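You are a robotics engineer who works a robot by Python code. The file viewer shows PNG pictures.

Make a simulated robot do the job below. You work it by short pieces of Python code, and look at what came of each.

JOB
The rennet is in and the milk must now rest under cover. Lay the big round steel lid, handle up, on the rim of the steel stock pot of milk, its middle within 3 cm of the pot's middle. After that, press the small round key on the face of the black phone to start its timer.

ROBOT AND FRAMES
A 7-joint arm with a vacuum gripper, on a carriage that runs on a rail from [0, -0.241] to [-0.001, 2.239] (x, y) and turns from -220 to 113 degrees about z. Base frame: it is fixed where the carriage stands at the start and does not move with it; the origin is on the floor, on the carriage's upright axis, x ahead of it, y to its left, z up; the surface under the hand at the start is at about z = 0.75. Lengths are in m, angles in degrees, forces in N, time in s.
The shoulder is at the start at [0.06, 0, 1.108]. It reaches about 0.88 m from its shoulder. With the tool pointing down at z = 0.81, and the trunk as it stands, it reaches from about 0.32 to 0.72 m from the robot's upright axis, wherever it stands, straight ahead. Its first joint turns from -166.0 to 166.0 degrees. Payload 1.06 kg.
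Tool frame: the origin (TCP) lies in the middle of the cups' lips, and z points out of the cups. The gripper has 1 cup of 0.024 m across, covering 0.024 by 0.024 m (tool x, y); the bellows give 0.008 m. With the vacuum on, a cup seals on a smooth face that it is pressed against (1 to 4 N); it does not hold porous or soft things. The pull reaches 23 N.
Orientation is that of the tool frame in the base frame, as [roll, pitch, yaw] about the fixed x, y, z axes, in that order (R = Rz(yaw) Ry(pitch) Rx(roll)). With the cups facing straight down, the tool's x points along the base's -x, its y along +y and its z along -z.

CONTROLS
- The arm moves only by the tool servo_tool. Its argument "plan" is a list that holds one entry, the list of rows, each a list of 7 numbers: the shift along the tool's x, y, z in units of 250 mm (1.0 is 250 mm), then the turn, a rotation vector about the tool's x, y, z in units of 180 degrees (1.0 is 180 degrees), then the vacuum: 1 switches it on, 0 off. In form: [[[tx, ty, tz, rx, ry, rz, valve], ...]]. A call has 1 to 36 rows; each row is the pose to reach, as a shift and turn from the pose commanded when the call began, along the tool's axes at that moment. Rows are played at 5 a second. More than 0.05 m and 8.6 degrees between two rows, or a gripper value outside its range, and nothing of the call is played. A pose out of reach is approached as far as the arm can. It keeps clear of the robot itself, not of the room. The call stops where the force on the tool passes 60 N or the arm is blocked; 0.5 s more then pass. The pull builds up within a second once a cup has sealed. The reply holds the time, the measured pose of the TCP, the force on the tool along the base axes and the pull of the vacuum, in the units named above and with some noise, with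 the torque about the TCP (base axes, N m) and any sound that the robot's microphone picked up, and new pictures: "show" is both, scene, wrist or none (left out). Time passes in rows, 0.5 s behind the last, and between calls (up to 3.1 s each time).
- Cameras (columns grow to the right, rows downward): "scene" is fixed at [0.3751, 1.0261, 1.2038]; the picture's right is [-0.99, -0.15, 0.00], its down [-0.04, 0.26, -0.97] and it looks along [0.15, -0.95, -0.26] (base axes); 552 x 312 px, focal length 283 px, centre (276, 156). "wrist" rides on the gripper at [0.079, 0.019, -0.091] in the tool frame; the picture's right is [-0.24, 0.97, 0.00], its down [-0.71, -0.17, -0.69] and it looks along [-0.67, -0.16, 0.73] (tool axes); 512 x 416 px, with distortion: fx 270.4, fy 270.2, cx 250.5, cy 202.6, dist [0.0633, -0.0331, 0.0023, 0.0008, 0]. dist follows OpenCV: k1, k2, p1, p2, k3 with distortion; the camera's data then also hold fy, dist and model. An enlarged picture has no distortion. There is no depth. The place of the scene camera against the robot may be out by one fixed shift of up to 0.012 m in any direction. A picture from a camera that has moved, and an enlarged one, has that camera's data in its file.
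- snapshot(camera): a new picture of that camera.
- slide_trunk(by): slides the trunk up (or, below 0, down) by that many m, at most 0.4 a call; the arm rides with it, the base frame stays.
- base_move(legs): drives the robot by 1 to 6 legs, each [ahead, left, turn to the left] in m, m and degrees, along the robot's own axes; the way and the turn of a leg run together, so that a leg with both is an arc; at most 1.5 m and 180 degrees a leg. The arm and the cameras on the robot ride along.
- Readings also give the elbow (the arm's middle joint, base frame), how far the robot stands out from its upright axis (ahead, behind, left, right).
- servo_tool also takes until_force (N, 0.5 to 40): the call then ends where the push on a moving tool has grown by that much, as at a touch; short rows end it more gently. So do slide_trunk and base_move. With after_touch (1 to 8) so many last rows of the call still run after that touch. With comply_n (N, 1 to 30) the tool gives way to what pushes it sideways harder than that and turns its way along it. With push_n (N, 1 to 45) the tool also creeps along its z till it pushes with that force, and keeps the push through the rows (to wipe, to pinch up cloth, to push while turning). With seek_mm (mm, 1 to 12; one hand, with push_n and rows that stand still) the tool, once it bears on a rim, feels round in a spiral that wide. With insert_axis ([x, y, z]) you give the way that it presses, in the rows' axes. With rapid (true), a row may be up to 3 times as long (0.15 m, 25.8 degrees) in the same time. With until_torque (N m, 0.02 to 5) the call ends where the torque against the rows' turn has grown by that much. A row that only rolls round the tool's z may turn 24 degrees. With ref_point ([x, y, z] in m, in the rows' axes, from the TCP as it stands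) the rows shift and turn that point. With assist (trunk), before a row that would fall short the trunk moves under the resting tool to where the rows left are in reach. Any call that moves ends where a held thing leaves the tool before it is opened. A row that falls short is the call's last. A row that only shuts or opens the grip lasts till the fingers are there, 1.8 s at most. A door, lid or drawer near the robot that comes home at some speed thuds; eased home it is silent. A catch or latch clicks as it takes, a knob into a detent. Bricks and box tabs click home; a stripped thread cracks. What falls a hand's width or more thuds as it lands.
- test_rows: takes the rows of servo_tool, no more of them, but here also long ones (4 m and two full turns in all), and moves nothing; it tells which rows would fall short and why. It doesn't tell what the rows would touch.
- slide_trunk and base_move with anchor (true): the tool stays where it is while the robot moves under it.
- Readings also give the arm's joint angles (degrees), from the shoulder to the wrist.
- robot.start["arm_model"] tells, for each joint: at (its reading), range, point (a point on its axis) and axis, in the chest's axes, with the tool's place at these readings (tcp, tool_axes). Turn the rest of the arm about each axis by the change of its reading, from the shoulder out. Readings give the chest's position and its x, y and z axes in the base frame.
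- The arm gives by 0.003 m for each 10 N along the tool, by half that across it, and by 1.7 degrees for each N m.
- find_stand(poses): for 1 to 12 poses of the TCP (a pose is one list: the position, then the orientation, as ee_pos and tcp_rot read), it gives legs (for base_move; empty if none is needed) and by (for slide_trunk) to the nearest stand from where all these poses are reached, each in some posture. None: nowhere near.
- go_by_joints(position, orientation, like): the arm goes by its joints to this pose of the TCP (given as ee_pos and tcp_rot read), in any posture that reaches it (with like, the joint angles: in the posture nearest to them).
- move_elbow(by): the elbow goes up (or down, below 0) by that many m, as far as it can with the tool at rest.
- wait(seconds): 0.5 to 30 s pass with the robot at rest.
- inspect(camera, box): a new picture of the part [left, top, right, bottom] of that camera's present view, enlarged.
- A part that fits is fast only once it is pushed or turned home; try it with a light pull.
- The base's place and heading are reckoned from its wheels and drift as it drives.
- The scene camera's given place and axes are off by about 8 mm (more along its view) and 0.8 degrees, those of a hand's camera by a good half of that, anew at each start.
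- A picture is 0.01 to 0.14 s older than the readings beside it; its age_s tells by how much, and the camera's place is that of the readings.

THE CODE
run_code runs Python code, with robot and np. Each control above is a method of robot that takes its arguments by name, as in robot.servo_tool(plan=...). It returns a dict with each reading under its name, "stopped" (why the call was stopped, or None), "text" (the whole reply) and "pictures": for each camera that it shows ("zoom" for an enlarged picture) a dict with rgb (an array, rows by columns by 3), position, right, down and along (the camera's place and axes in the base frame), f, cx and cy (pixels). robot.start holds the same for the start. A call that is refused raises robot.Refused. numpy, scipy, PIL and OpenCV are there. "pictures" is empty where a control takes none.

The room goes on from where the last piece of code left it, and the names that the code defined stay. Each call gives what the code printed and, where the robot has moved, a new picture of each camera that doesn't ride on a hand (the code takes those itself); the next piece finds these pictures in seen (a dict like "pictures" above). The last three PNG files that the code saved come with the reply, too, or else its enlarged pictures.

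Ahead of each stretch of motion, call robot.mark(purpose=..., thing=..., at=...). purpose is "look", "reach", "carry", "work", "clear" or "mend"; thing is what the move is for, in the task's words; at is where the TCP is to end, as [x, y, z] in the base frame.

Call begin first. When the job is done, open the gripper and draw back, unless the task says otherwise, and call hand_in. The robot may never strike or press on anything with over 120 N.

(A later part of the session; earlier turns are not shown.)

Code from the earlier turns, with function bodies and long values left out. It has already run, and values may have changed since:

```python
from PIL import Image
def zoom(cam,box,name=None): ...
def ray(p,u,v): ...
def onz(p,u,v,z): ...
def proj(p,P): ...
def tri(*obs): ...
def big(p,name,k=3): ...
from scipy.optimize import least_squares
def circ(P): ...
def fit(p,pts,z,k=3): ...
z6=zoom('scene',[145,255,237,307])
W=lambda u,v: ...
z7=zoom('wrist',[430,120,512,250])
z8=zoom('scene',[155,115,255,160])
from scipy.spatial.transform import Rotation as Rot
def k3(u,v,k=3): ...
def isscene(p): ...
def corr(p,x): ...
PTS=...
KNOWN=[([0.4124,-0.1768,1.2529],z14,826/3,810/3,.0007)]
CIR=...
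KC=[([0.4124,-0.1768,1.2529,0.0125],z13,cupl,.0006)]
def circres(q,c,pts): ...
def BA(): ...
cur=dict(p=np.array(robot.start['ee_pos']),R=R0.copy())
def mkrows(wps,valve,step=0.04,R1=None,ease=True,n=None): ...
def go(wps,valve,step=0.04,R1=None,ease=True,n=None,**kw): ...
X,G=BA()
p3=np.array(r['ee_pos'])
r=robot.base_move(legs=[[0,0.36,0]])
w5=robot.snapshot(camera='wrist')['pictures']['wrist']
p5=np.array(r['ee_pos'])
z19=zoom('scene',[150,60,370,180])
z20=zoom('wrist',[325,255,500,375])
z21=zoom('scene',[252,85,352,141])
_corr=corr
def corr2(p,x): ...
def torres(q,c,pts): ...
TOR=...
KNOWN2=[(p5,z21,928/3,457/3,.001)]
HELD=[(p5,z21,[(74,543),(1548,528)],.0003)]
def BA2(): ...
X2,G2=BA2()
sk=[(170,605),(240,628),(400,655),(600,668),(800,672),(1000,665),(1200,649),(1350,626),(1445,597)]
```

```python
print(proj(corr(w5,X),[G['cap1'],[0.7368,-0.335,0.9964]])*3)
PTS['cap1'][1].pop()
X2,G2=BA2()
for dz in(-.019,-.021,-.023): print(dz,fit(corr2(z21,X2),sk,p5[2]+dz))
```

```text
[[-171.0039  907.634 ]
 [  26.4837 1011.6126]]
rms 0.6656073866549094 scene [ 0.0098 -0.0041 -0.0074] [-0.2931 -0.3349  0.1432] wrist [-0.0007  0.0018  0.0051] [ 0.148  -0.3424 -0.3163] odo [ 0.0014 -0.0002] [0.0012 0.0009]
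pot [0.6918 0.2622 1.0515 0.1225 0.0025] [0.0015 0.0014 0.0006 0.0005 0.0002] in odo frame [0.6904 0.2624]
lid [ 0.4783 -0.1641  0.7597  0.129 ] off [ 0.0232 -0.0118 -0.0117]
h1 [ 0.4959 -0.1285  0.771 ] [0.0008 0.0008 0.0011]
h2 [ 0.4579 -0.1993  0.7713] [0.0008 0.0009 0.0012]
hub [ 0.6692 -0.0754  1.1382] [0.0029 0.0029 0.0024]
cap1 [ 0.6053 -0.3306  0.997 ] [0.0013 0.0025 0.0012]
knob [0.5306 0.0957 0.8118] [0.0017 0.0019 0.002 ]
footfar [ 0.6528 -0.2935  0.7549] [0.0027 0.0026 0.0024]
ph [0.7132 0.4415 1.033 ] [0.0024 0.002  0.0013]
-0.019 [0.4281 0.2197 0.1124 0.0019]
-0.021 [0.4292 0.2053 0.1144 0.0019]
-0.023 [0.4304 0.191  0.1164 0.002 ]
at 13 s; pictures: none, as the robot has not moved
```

```python
cur['p']=p5.copy()
tgt=np.array([0.6672,0.2742,1.088])
wps=[[0.62,0.264,1.108],tgt]
rows,Q=mkrows(wps,1,0.035);t=robot.test_rows(plan=[rows]);print(t['text'])
assert 'every row' in t['text']
robot.mark(purpose='carry',thing='big round steel lid',at=[0.667,0.274,1.068])
r=go(wps,1,0.035,show='wrist');w6=r['pictures']['wrist'];big(w6,'w6.png',2);p6=np.array(r['ee_pos'])
z22=zoom('scene',[155,105,255,161]);big(z22,'z22.png',3)
```

```text
every row is in reach
t: 15.4
ee_pos: [0.667, 0.2738, 1.0861]
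tcp_rot: [179.9, -0.3, -180.0]
force: [0.4, 0.5, -3.6]
ft_torque: [0.04, 0.08, -0.03]
pull: 23.0
joint angles: [2.3, 47.0, -13.0, 53.7, 9.7, 80.4, -13.0]
elbow: [0.3238, 0.3433, 1.3106]
joints allow a turn about the tool's z of: [200.0, -170.0]
trunk travel left (down, up): [-0.515, 0.075]
robot x, y, heading: [-0.0005, 0.3648, -0.0]
stands out: [0.714, 0.223, 2.085, 0.815]
chest position: [0.0007, 0.3628, 1.1087]
chest axes: [[1.0, 0.0, -0.0002], [0.0, 1.0, 0.0001], [0.0002, -0.0001, 1.0]]
(312, 552, 3) {'position': array([0.3751, 1.0261, 1.2038]), 'right': array([-0.9885, -0.1515,  0.    ]), 'down': array([-0.0395,  0.2576, -0.9654]), 'along': array([ 0.1462, -0.9543, -0.2606]), 'f': 1562.8, 'cx': 667.9, 'cy': 283.0, 'age_s': 0.076}
at 15 s; pictures: scene, w6.png, z22.png
```

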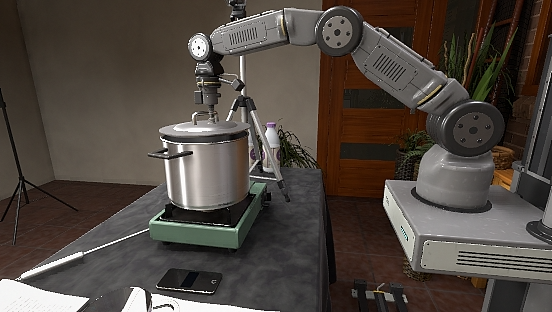

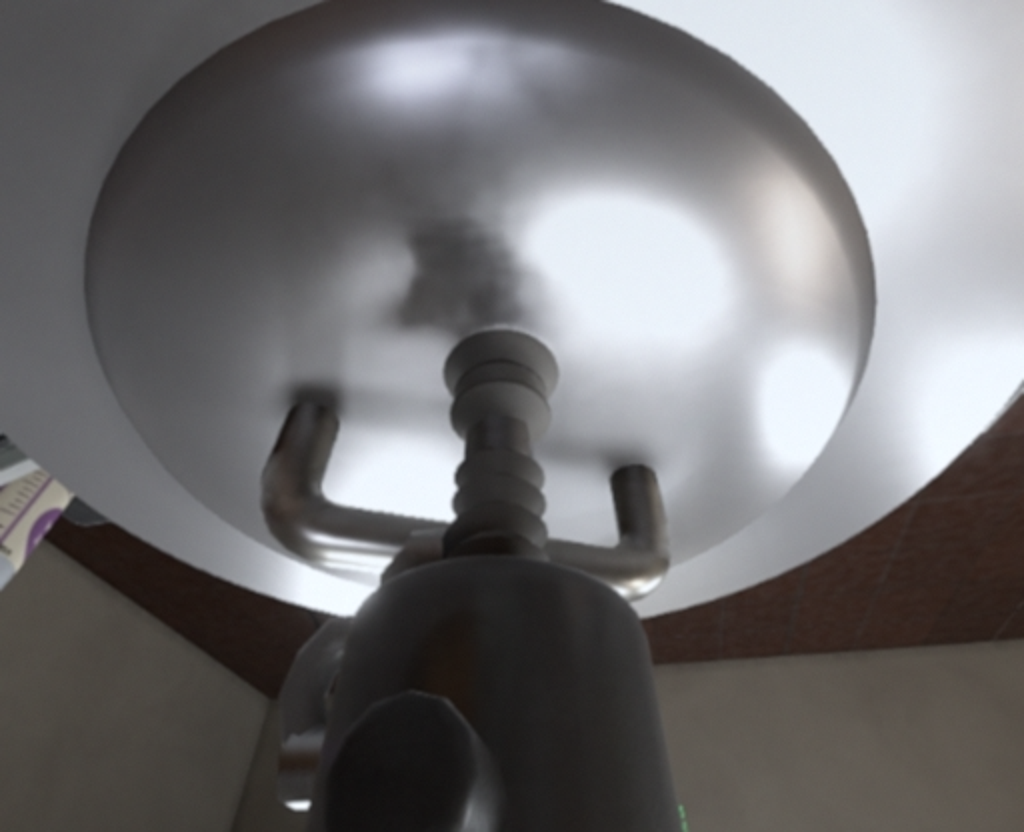

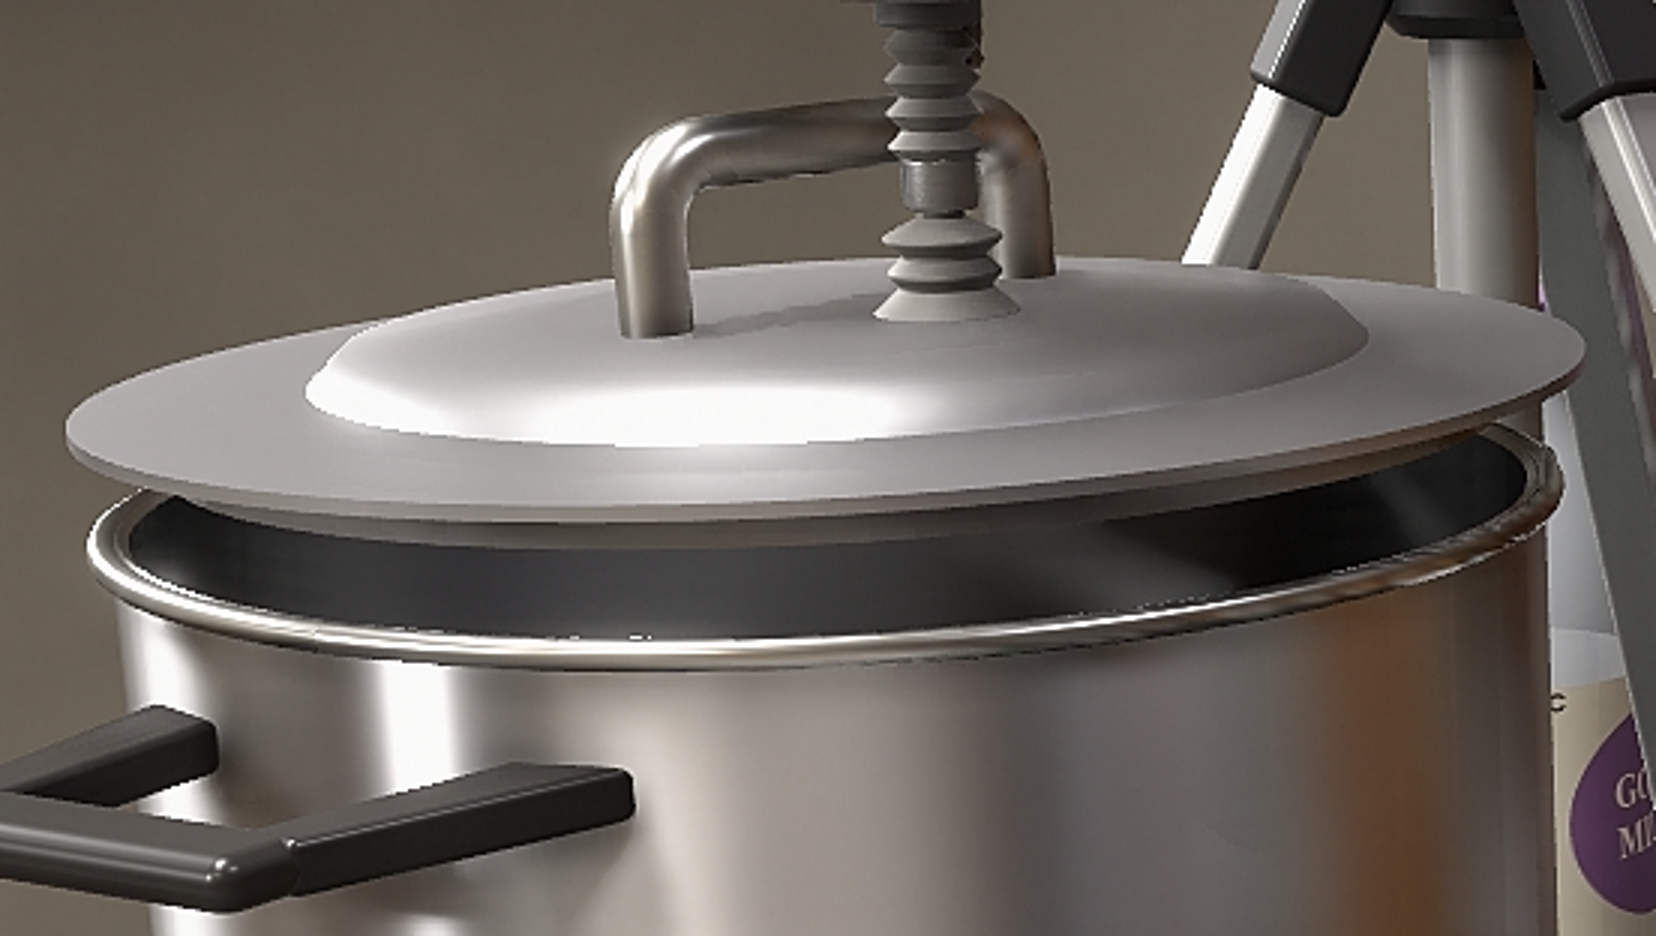

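```python
KNOWN2.append((p6,z22,946/3,311/3,.001));HELD.append((p6,z22,[(66,428),(1586,348)],.0003))
X2,G2=BA2()
tg=X2[14:16]-X2[12:14]-(X2[19:21]-p3[:2]);print(tg,p6)
```

```text
rms 0.7146377322045763 scene [ 0.0153 -0.003  -0.0095] [-0.2564 -0.6019  0.0158] wrist [-0.0009  0.0017  0.0054] [ 0.1458 -0.2495 -0.4554] odo [-0.0004 -0.0003] [0.001  0.0008]
pot [0.6906 0.263  1.0509 0.1227 0.0026] [0.0013 0.0013 0.0005 0.0005 0.0002] in odo frame [0.691  0.2633]
lid [ 0.4783 -0.1641  0.7596  0.1288] off [ 0.0232 -0.0118 -0.0118]
h1 [ 0.4959 -0.1285  0.7707] [0.0008 0.0008 0.0011]
h2 [ 0.4581 -0.1994  0.7712] [0.0008 0.0009 0.0012]
hub [ 0.6694 -0.0748  1.138 ] [0.0029 0.0029 0.0023]
cap1 [ 0.6064 -0.3303  0.9969] [0.0013 0.0025 0.0012]
knob [0.5297 0.0958 0.8112] [0.0017 0.0019 0.002 ]
footfar [ 0.6536 -0.2932  0.7545] [0.0027 0.0026 0.0024]
ph [0.7114 0.4426 1.0323] [0.0023 0.0019 0.0012]
[0.6678 0.2751] [0.667  0.2738 1.0861]
at 15 s; pictures: none, as the robot has not moved
```

```python
cur['p']=p6.copy()
robot.mark(purpose='carry',thing='big round steel lid',at=[0.668,0.275,1.068])
r=go([[0.6678,0.275,1.060]],1,0.003,ease=False,until_force=3.5)
z23=zoom('scene',[155,105,255,161]);big(z23,'z23.png',3)
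```

```text
t: 17.7
ee_pos: [0.6684, 0.2747, 1.0671]
tcp_rot: [-179.8, 0.1, 180.0]
force: [-0.3, -0.9, -2.1]
ft_torque: [-0.02, -0.03, -0.02]
pull: 22.8
joint angles: [2.0, 47.4, -12.9, 56.3, 9.7, 77.1, -12.9]
elbow: [0.3279, 0.3476, 1.3066]
joints allow a turn about the tool's z of: [200.0, -170.0]
trunk travel left (down, up): [-0.515, 0.075]
robot x, y, heading: [-0.0005, 0.3648, -0.0]
stands out: [0.713, 0.223, 2.085, 0.815]
chest position: [0.0007, 0.3629, 1.1086]
chest axes: [[1.0, 0.0, -0.0002], [0.0, 1.0, 0.0], [0.0002, 0.0, 1.0]]
stopped in row 9: the force on the tool changed by as much as was asked; the commanded pose now lies on the row's line, as far along as the tool got
(312, 552, 3) {'position': array([0.3751, 1.0261, 1.2038]), 'right': array([-0.9885, -0.1515,  0.    ]), 'down': array([-0.0395,  0.2576, -0.9654]), 'along': array([ 0.1462, -0.9543, -0.2606]), 'f': 1562.8, 'cx': 667.9, 'cy': 283.0, 'age_s': 0.08}
at 18 s; pictures: scene, z23.png
```

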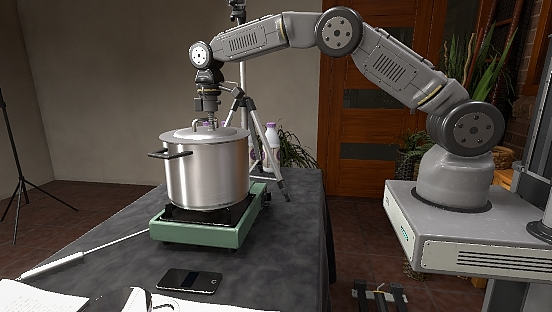

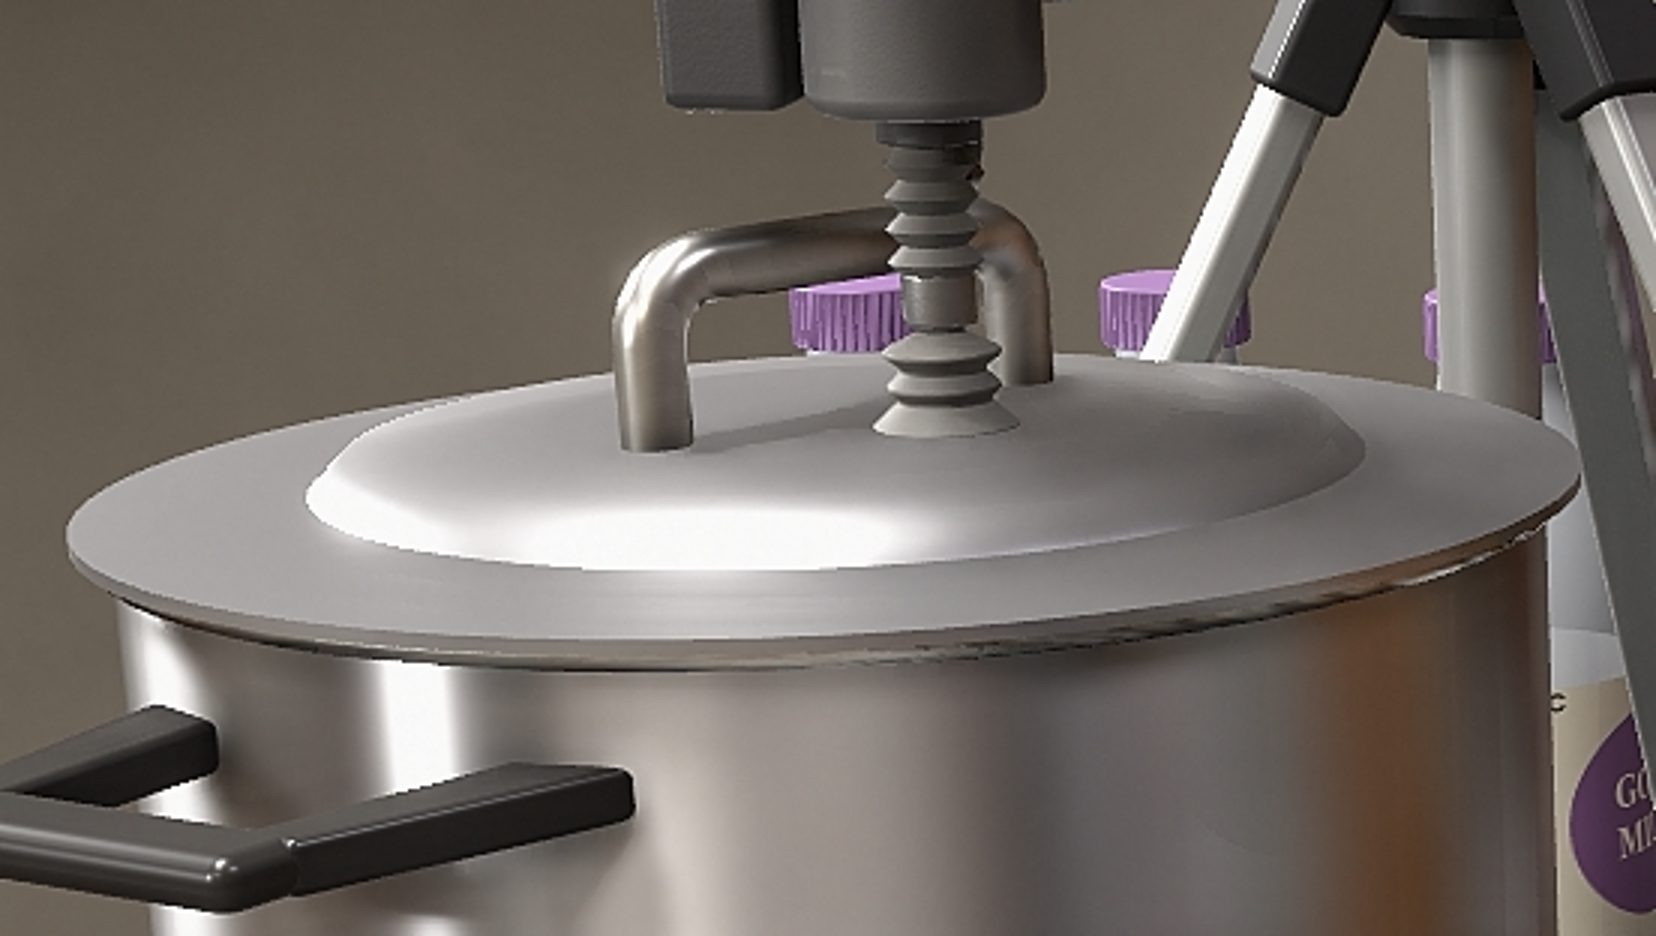

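```python
p7=np.array(r['ee_pos'])
q=corr2(z6,X2)
for z in(0.757,0.76,0.763): print('key',onz(q,1243/3,478/3,z))
print('key w',np.linalg.norm(onz(q,1200/3,485/3,.76)-onz(q,1287/3,472/3,.76)))
print('corners',[onz(q,u/3,v/3,.759) for u,v in[(450,235),(1400,325),(1220,685),(190,570)]])
for z in(0.76,0.79,0.83): print('jug',onz(q,130/3,760/3,z),onz(q,560/3,840/3,z))
key=onz(q,1243/3,478/3,0.76)
cur['p']=p7.copy()
wps=[[0.664,0.28,1.10],[0.625,0.39,1.115],[0.598,0.49,1.04],[key[0],key[1],0.90],[key[0],key[1],0.805]]
rows,Q=mkrows(wps,0,0.045);print(Q,np.hypot(Q[:,0]-.691,Q[:,1]-.263));print(robot.test_rows(plan=[rows])['text'])
```

```text
key [0.5905 0.5091 0.757 ]
key [0.5889 0.5126 0.76  ]
key [0.5874 0.5161 0.763 ]
key w 0.010846692174037187
corners [array([0.7145, 0.4828, 0.759 ]), array([0.5796, 0.4801, 0.759 ]), array([0.5788, 0.5463, 0.759 ]), array([0.7131, 0.548 , 0.759 ])]
jug [0.7013 0.5794 0.76  ] [0.6448 0.5829 0.76  ]
jug [0.6784 0.6096 0.79  ] [0.6257 0.6129 0.79  ]
jug [0.6479 0.6499 0.83  ] [0.6002 0.6529 0.83  ]
[[0.6675 0.2752 1.078 ]
 [0.6645 0.2794 1.099 ]
 [0.6523 0.3075 1.1089]
 [0.6382 0.3485 1.1134]
 [0.625  0.3901 1.115 ]
 [0.614  0.4299 1.1023]
 [0.6053 0.4638 1.0766]
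 [0.5983 0.4892 1.0421]
 [0.5937 0.5011 1.0004]
 [0.5907 0.5086 0.9575]
 [0.589  0.5123 0.9141]
 [0.5889 0.5126 0.8705]
 [0.5889 0.5126 0.8377]
 [0.5889 0.5126 0.8159]
 [0.5889 0.5126 0.805 ]] [0.0265 0.0312 0.059  0.1005 0.1432 0.1838 0.2184 0.2445 0.2572 0.2653
 0.2694 0.2697 0.2697 0.2697 0.2697]
every row is in reach
at 18 s; pictures: scene
```

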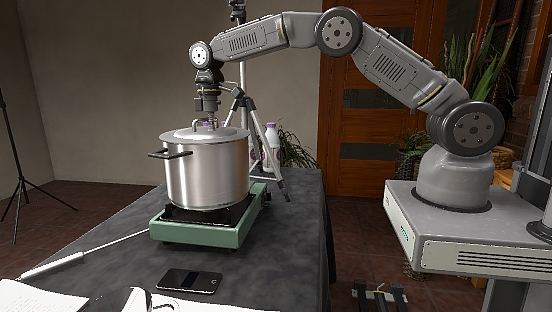

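```python
robot.mark(purpose='clear',thing='big round steel lid',at=[0.664,0.28,1.10])
r=robot.servo_tool(plan=[[[0,0,0,0,0,0,0]]*2]);print(r['pull'],r['force'])
assert r['pull']<3
r=go([[0.664,0.28,1.10]],0,n=3)
assert abs(r['force'][2])<2
robot.mark(purpose='reach',thing='small round key of the black phone',at=[float(key[0]),float(key[1]),0.76])
r=go([[0.625,0.39,1.11],[0.598,0.49,1.04],[key[0],key[1],0.90],[key[0],key[1],0.795]],0,0.045,show='wrist')
w8=r['pictures']['wrist'];big(w8,'w8.png',2);p8=np.array(r['ee_pos'])
z24=zoom('wrist',[180,90,330,215]);big(z24,'z24.png',3)
z25=zoom('scene',[152,250,244,302]);big(z25,'z25.png',3)
```

```text
0.1 [0.0, 0.0, -0.3]
t: 19.4
ee_pos: [0.6621, 0.2792, 1.1018]
tcp_rot: [-179.8, 0.2, 180.0]
force: [-0.8, -0.3, -0.3]
ft_torque: [0.01, 0.0, -0.01]
pull: 0.1
joint angles: [1.6, 45.0, -13.0, 54.9, 9.2, 80.8, -12.2]
elbow: [0.3175, 0.3463, 1.3159]
joints allow a turn about the tool's z of: [200.0, -170.0]
trunk travel left (down, up): [-0.515, 0.075]
robot x, y, heading: [-0.0005, 0.3648, -0.0]
stands out: [0.707, 0.223, 2.085, 0.815]
chest position: [0.0004, 0.363, 1.1087]
chest axes: [[1.0, 0.0, 0.0001], [0.0, 1.0, 0.0], [-0.0001, 0.0, 1.0]]
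t: 22.9
ee_pos: [0.586, 0.5123, 0.7946]
tcp_rot: [179.7, -0.5, 180.0]
force: [0.2, 0.3, 1.0]
ft_torque: [-0.01, 0.01, -0.04]
pull: 0.0
joint angles: [-19.6, 59.9, -5.9, 82.2, 8.8, 38.7, 9.8]
elbow: [0.3479, 0.4614, 1.246]
joints allow a turn about the tool's z of: [190.0, -220.0]
trunk travel left (down, up): [-0.515, 0.075]
robot x, y, heading: [-0.0005, 0.3648, -0.0]
stands out: [0.639, 0.223, 2.085, 0.815]
chest position: [0.0004, 0.3629, 1.1087]
chest axes: [[1.0, 0.0, 0.0001], [0.0, 1.0, 0.0], [-0.0001, 0.0, 1.0]]
(416, 512, 3) {'position': array([0.5095, 0.5307, 0.8862]), 'right': array([0.2351, 0.9719, 0.0041]), 'down': array([ 0.712 , -0.1751,  0.68  ]), 'along': array([ 0.6617, -0.157 , -0.7332]), 'f': 904.9, 'cx': 241.3, 'cy': 374.5, 'age_s': 0.092}
(312, 552, 3) {'position': array([0.3751, 1.0261, 1.2038]), 'right': array([-0.9885, -0.1515,  0.    ]), 'down': array([-0.0395,  0.2576, -0.9654]), 'along': array([ 0.1462, -0.9543, -0.2606]), 'f': 1698.7, 'cx': 744.0, 'cy': -564.0, 'age_s': 0.1}
at 23 s; pictures: scene, w8.png, z24.png, z25.png
```

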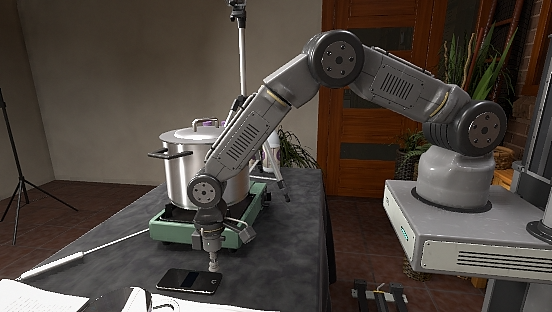

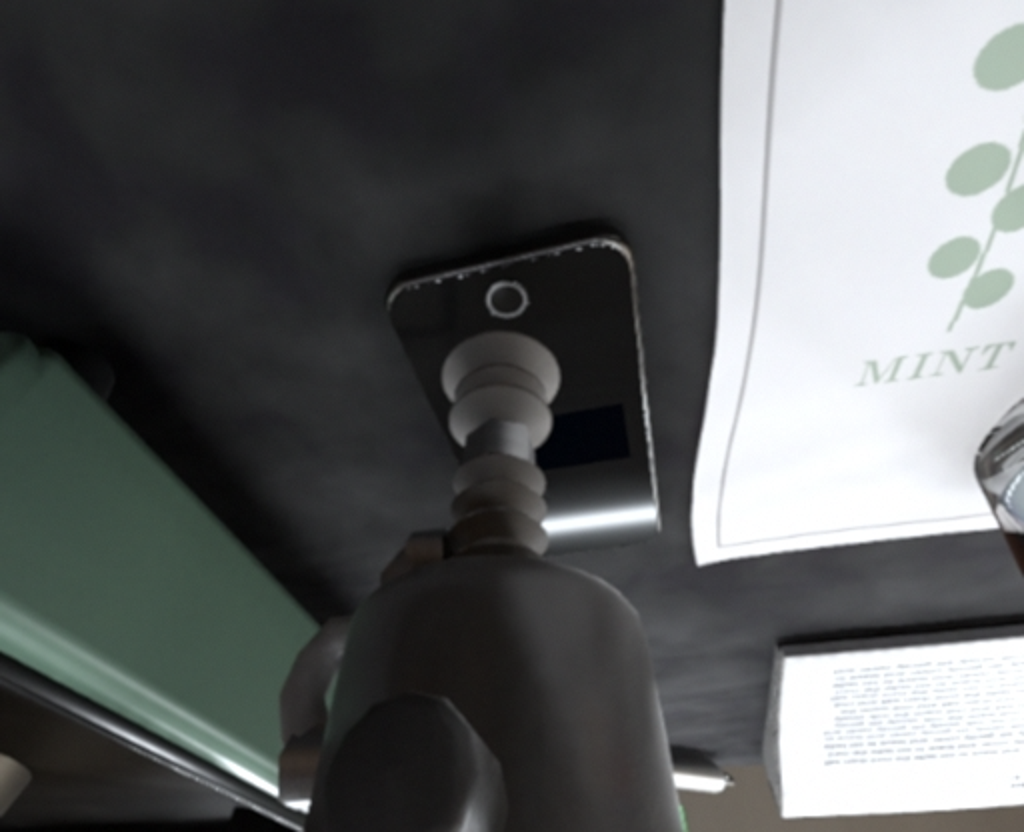

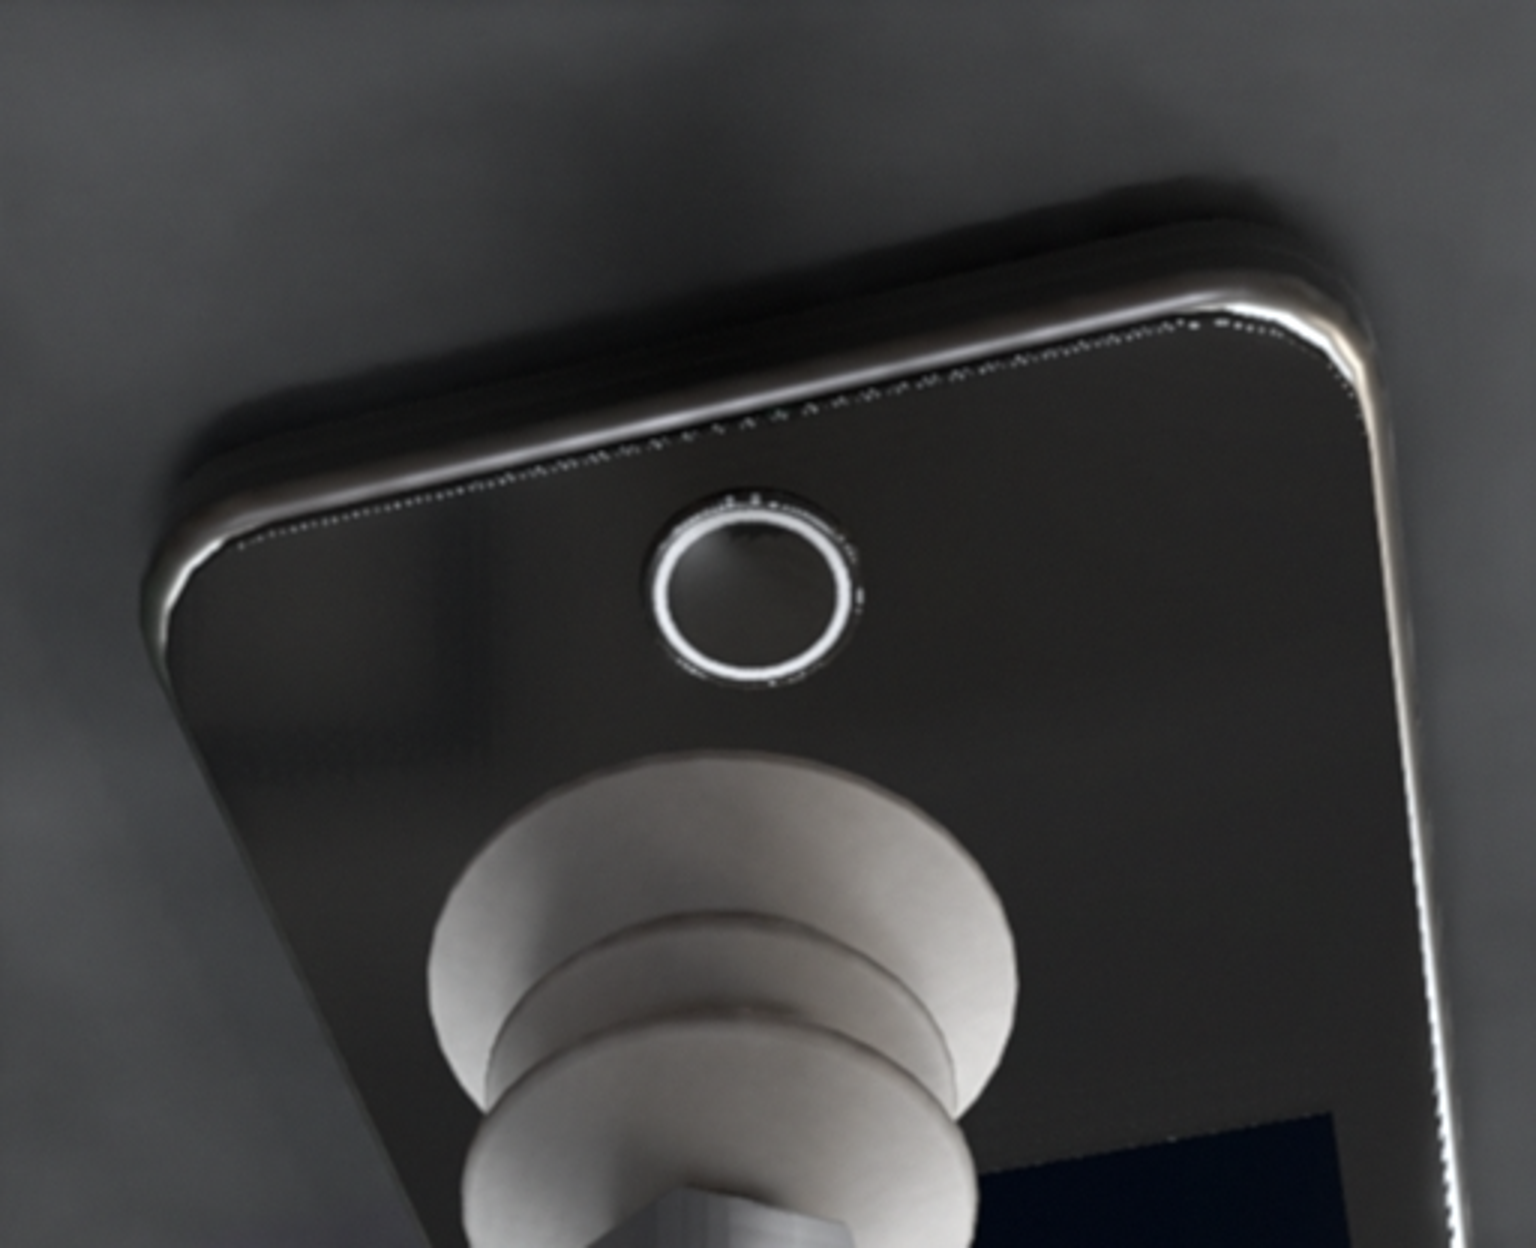

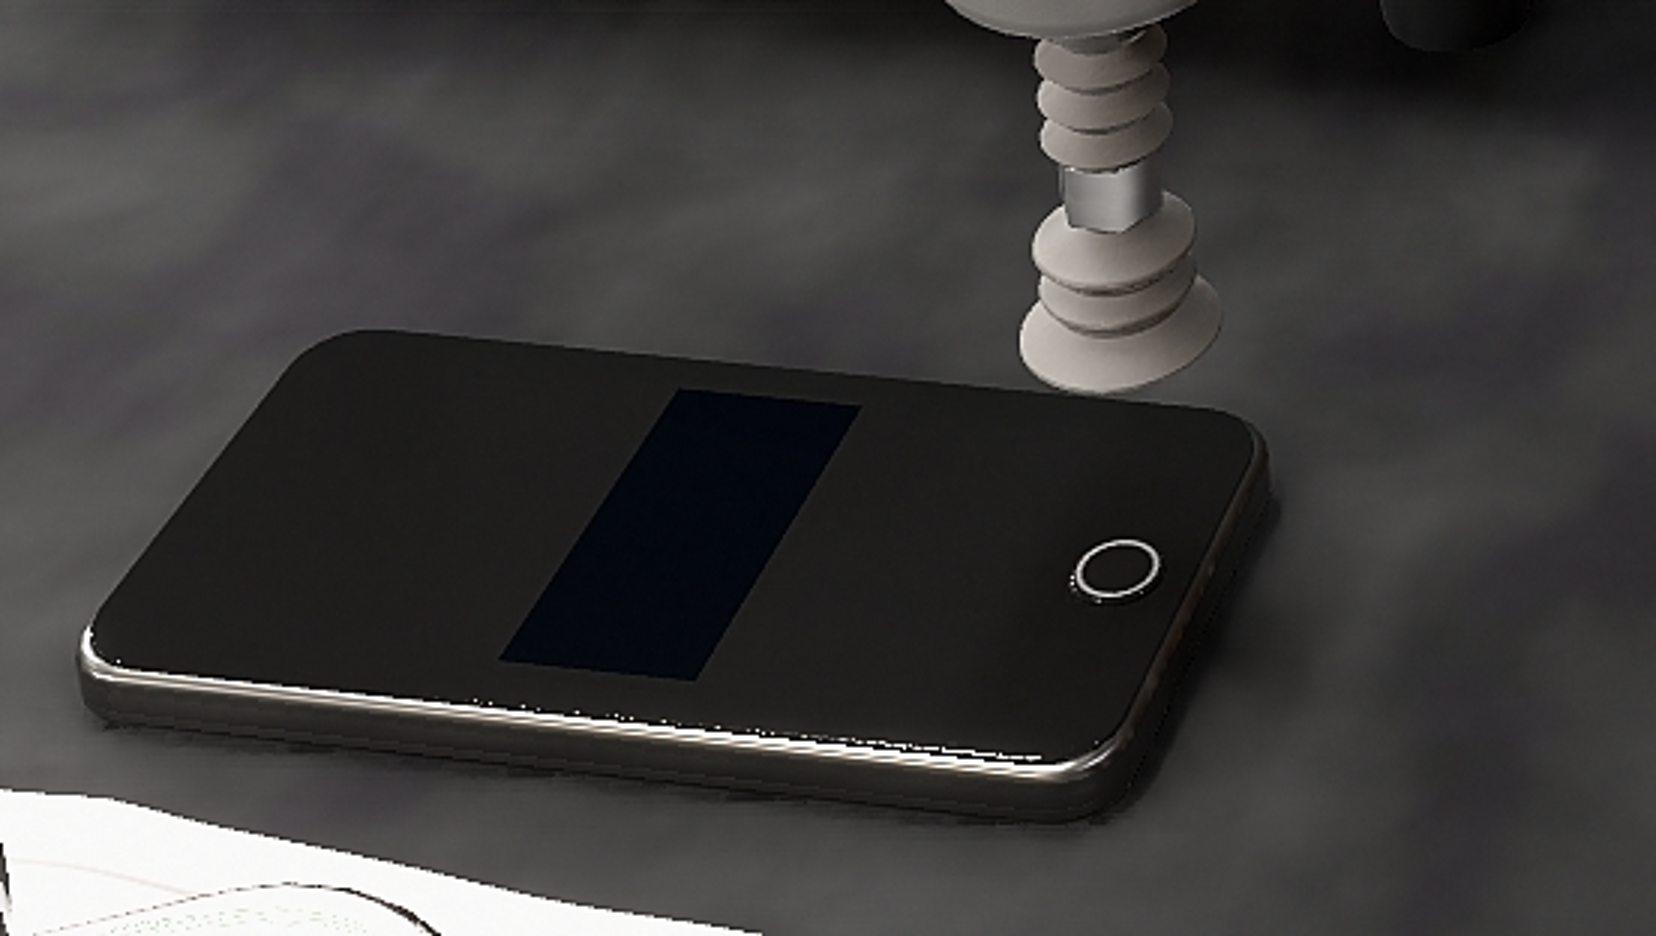

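```python
z24['moved']=True
KNOWN2.append((p8,z25,1120/3,329/3,.0008))
PTS['key']=([.589,.513,.76],[(z24,752/3,596/3,.0005),(z25,1117/3,568/3,.0005)])
X2,G2=BA2();key=G2['key']-np.r_[X2[12:14],0];print(key,p8)
```

```text
rms 0.7051280688617848 scene [ 0.0172 -0.0029 -0.0096] [-0.2531 -0.6876 -0.014 ] wrist [-0.001   0.0017  0.0054] [ 0.1555 -0.2097 -0.5111] odo [-0.0008 -0.0002] [0.0009 0.0008]
pot [0.69   0.2633 1.0508 0.1227 0.0026] [0.001  0.0013 0.0005 0.0004 0.0002] in odo frame [0.6908 0.2636]
lid [ 0.4782 -0.1641  0.7595  0.1289] off [ 0.0231 -0.0118 -0.0119]
h1 [ 0.4958 -0.1284  0.7707] [0.0008 0.0008 0.0011]
h2 [ 0.4581 -0.1993  0.7711] [0.0007 0.0009 0.0012]
hub [ 0.6692 -0.0745  1.1379] [0.0029 0.0029 0.0023]
cap1 [ 0.6067 -0.3301  0.9969] [0.0012 0.0025 0.0012]
knob [0.5293 0.0959 0.8111] [0.0016 0.0019 0.002 ]
footfar [ 0.6537 -0.293   0.7545] [0.0027 0.0025 0.0024]
ph [0.7105 0.4429 1.0322] [0.002  0.0019 0.0012]
key [0.5884 0.5115 0.7587] [0.0012 0.001  0.001 ]
[0.5892 0.5117 0.7587] [0.586  0.5123 0.7946]
at 23 s; pictures: none, as the robot has not moved
```

```python
cur['p']=p8.copy();cur['R']=Rot.from_euler('xyz',[179.7,-0.5,180],degrees=True).as_matrix()
kx,ky=0.5885,0.5117
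rows,Q=mkrows([[kx,ky,0.775],[kx,ky,0.7458]],0,0.004,ease=False)
for z in(0.795,0.815):
    rows.append([*map(float,cur['R'].T@(np.array([kx,ky,z])-cur['p'])/0.25),0,0,0,0])
robot.mark(purpose='work',thing='small round key of the black phone',at=[kx,ky,0.757])
r=robot.servo_tool(plan=[rows],until_force=6,after_touch=2,show='wrist');print(r['text'])
w9=r['pictures']['wrist'];big(w9,'w9.png',2)
z26=zoom('scene',[152,250,244,302]);big(z26,'z26.png',2)
```

```text
t: 26.8
ee_pos: [0.5889, 0.512, 0.7701]
tcp_rot: [179.7, -0.3, 180.0]
force: [0.1, 0.5, 0.4]
ft_torque: [-0.03, -0.01, 0.0]
pull: 0.0
joint angles: [-19.2, 63.4, -5.5, 80.0, 8.8, 37.2, 9.8]
elbow: [0.3535, 0.4637, 1.221]
joints allow a turn about the tool's z of: [190.0, -220.0]
a touch in row 14; it went on from row 15
trunk travel left (down, up): [-0.515, 0.075]
robot x, y, heading: [-0.0005, 0.3648, -0.0]
stands out: [0.641, 0.223, 2.085, 0.815]
chest position: [0.0004, 0.3629, 1.1086]
chest axes: [[1.0, 0.0, 0.0001], [0.0, 1.0, 0.0], [-0.0001, 0.0, 1.0]]
(312, 552, 3) {'position': array([0.3751, 1.0261, 1.2038]), 'right': array([-0.9885, -0.1515,  0.    ]), 'down': array([-0.0395,  0.2576, -0.9654]), 'along': array([ 0.1462, -0.9543, -0.2606]), 'f': 1698.7, 'cx': 744.0, 'cy': -564.0, 'age_s': 0.095}
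at 27 s; pictures: scene, w9.png, z26.png
```

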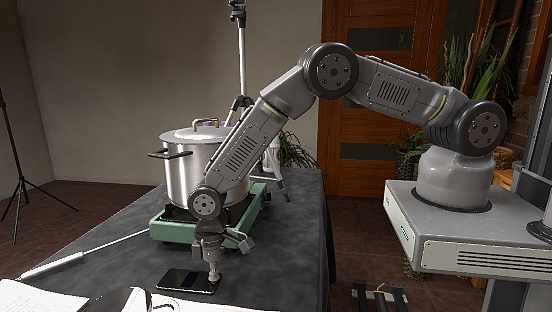

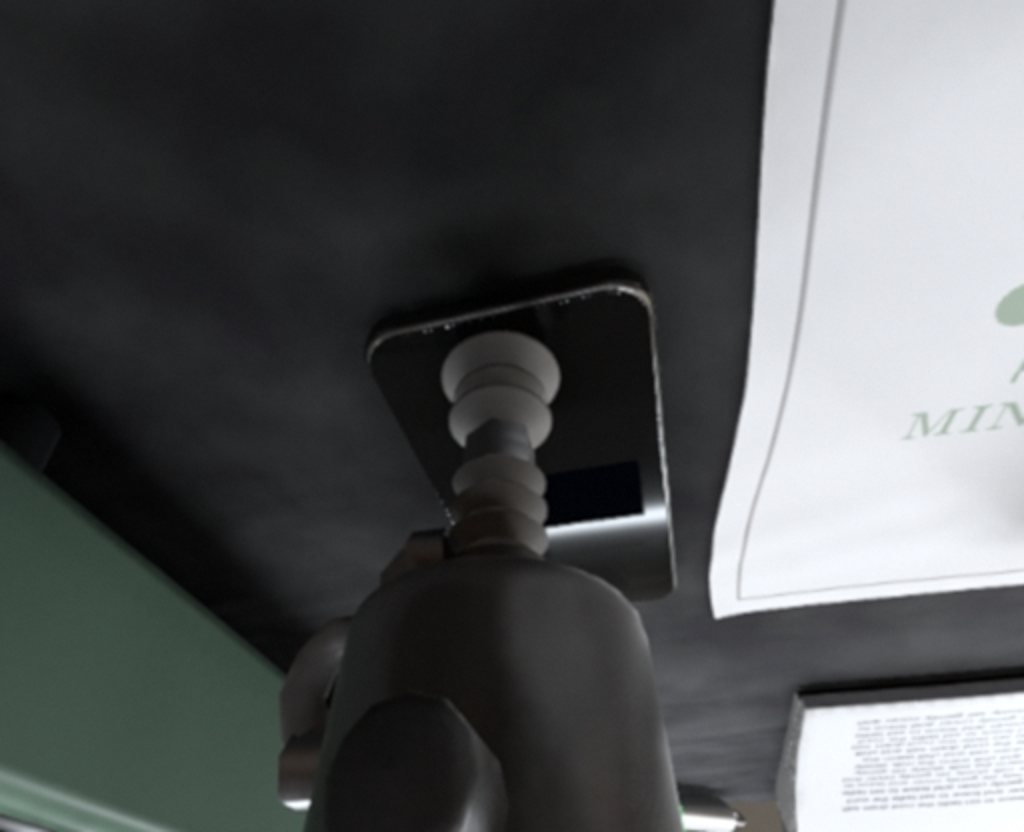

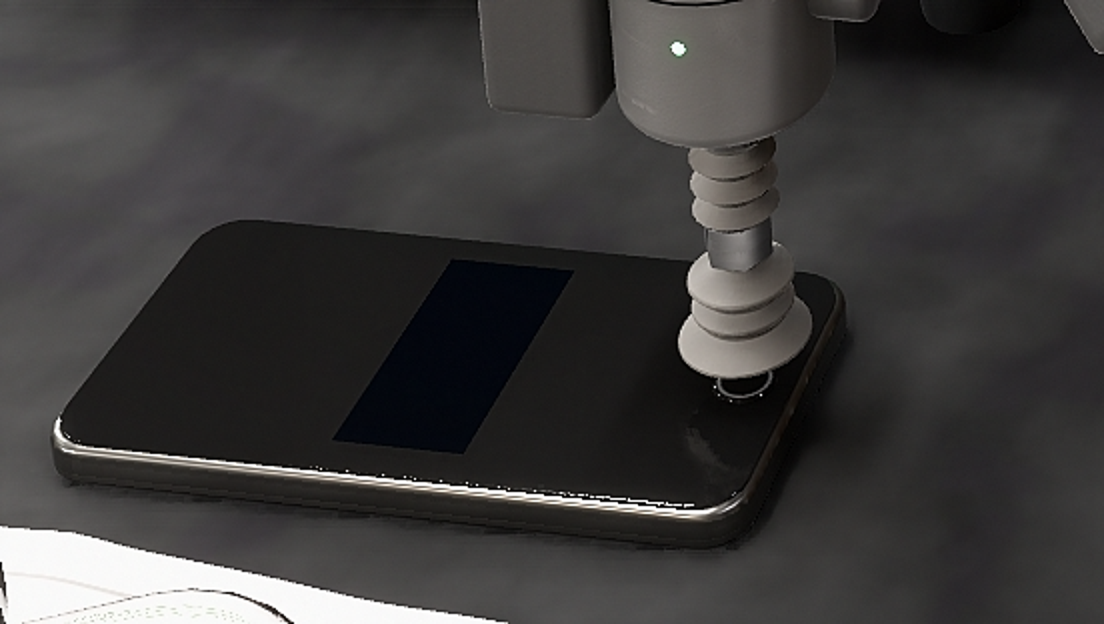

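```python
print(len(rows));p9=np.array(r['ee_pos']);print({k:v for k,v in r.items() if k not in('pictures','text')})
z27=zoom('scene',[152,250,244,302]);
im=(255*(z27['rgb']/255.)**0.5).astype(np.uint8);Image.fromarray(im).resize((1656,936),Image.BICUBIC).save('z27.png')
im=(255*(z24['rgb']/255.)**0.5).astype(np.uint8)[130:260,180:330];Image.fromarray(im).resize((1200,1040),Image.BICUBIC).save('z24b.png')
im=(255*(z25['rgb']/255.)**0.5).astype(np.uint8)[160:220,330:420];Image.fromarray(im).resize((1260,840),Image.BICUBIC).save('z25b.png')
```

```text
15
{'stopped': None, 't': 26.8, 'ee_pos': [0.5889, 0.512, 0.7701], 'tcp_rot': [179.7, -0.3, 180.0], 'force': [0.1, 0.5, 0.4], 'ft_torque': [-0.03, -0.01, 0.0], 'pull': 0.0, 'joint angles': [-19.2, 63.4, -5.5, 80.0, 8.8, 37.2, 9.8], 'elbow': [0.3535, 0.4637, 1.221], "joints allow a turn about the tool's z of": [190.0, -220.0], 'a touch in row 14; it went on from row 15': '', 'trunk travel left (down, up)': [-0.515, 0.075], 'robot x, y, heading': [-0.0005, 0.3648, -0.0], 'stands out': [0.641, 0.223, 2.085, 0.815], 'chest position': [0.0004, 0.3629, 1.1086], 'chest axes': [[1.0, 0.0, 0.0001], [0.0, 1.0, 0.0], [-0.0001, 0.0, 1.0]]}
(312, 552, 3) {'position': array([0.3751, 1.0261, 1.2038]), 'right': array([-0.9885, -0.1515,  0.    ]), 'down': array([-0.0395,  0.2576, -0.9654]), 'along': array([ 0.1462, -0.9543, -0.2606]), 'f': 1698.7, 'cx': 744.0, 'cy': -564.0, 'age_s': 0.095}
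at 27 s; pictures: z27.png, z24b.png, z25b.png
```

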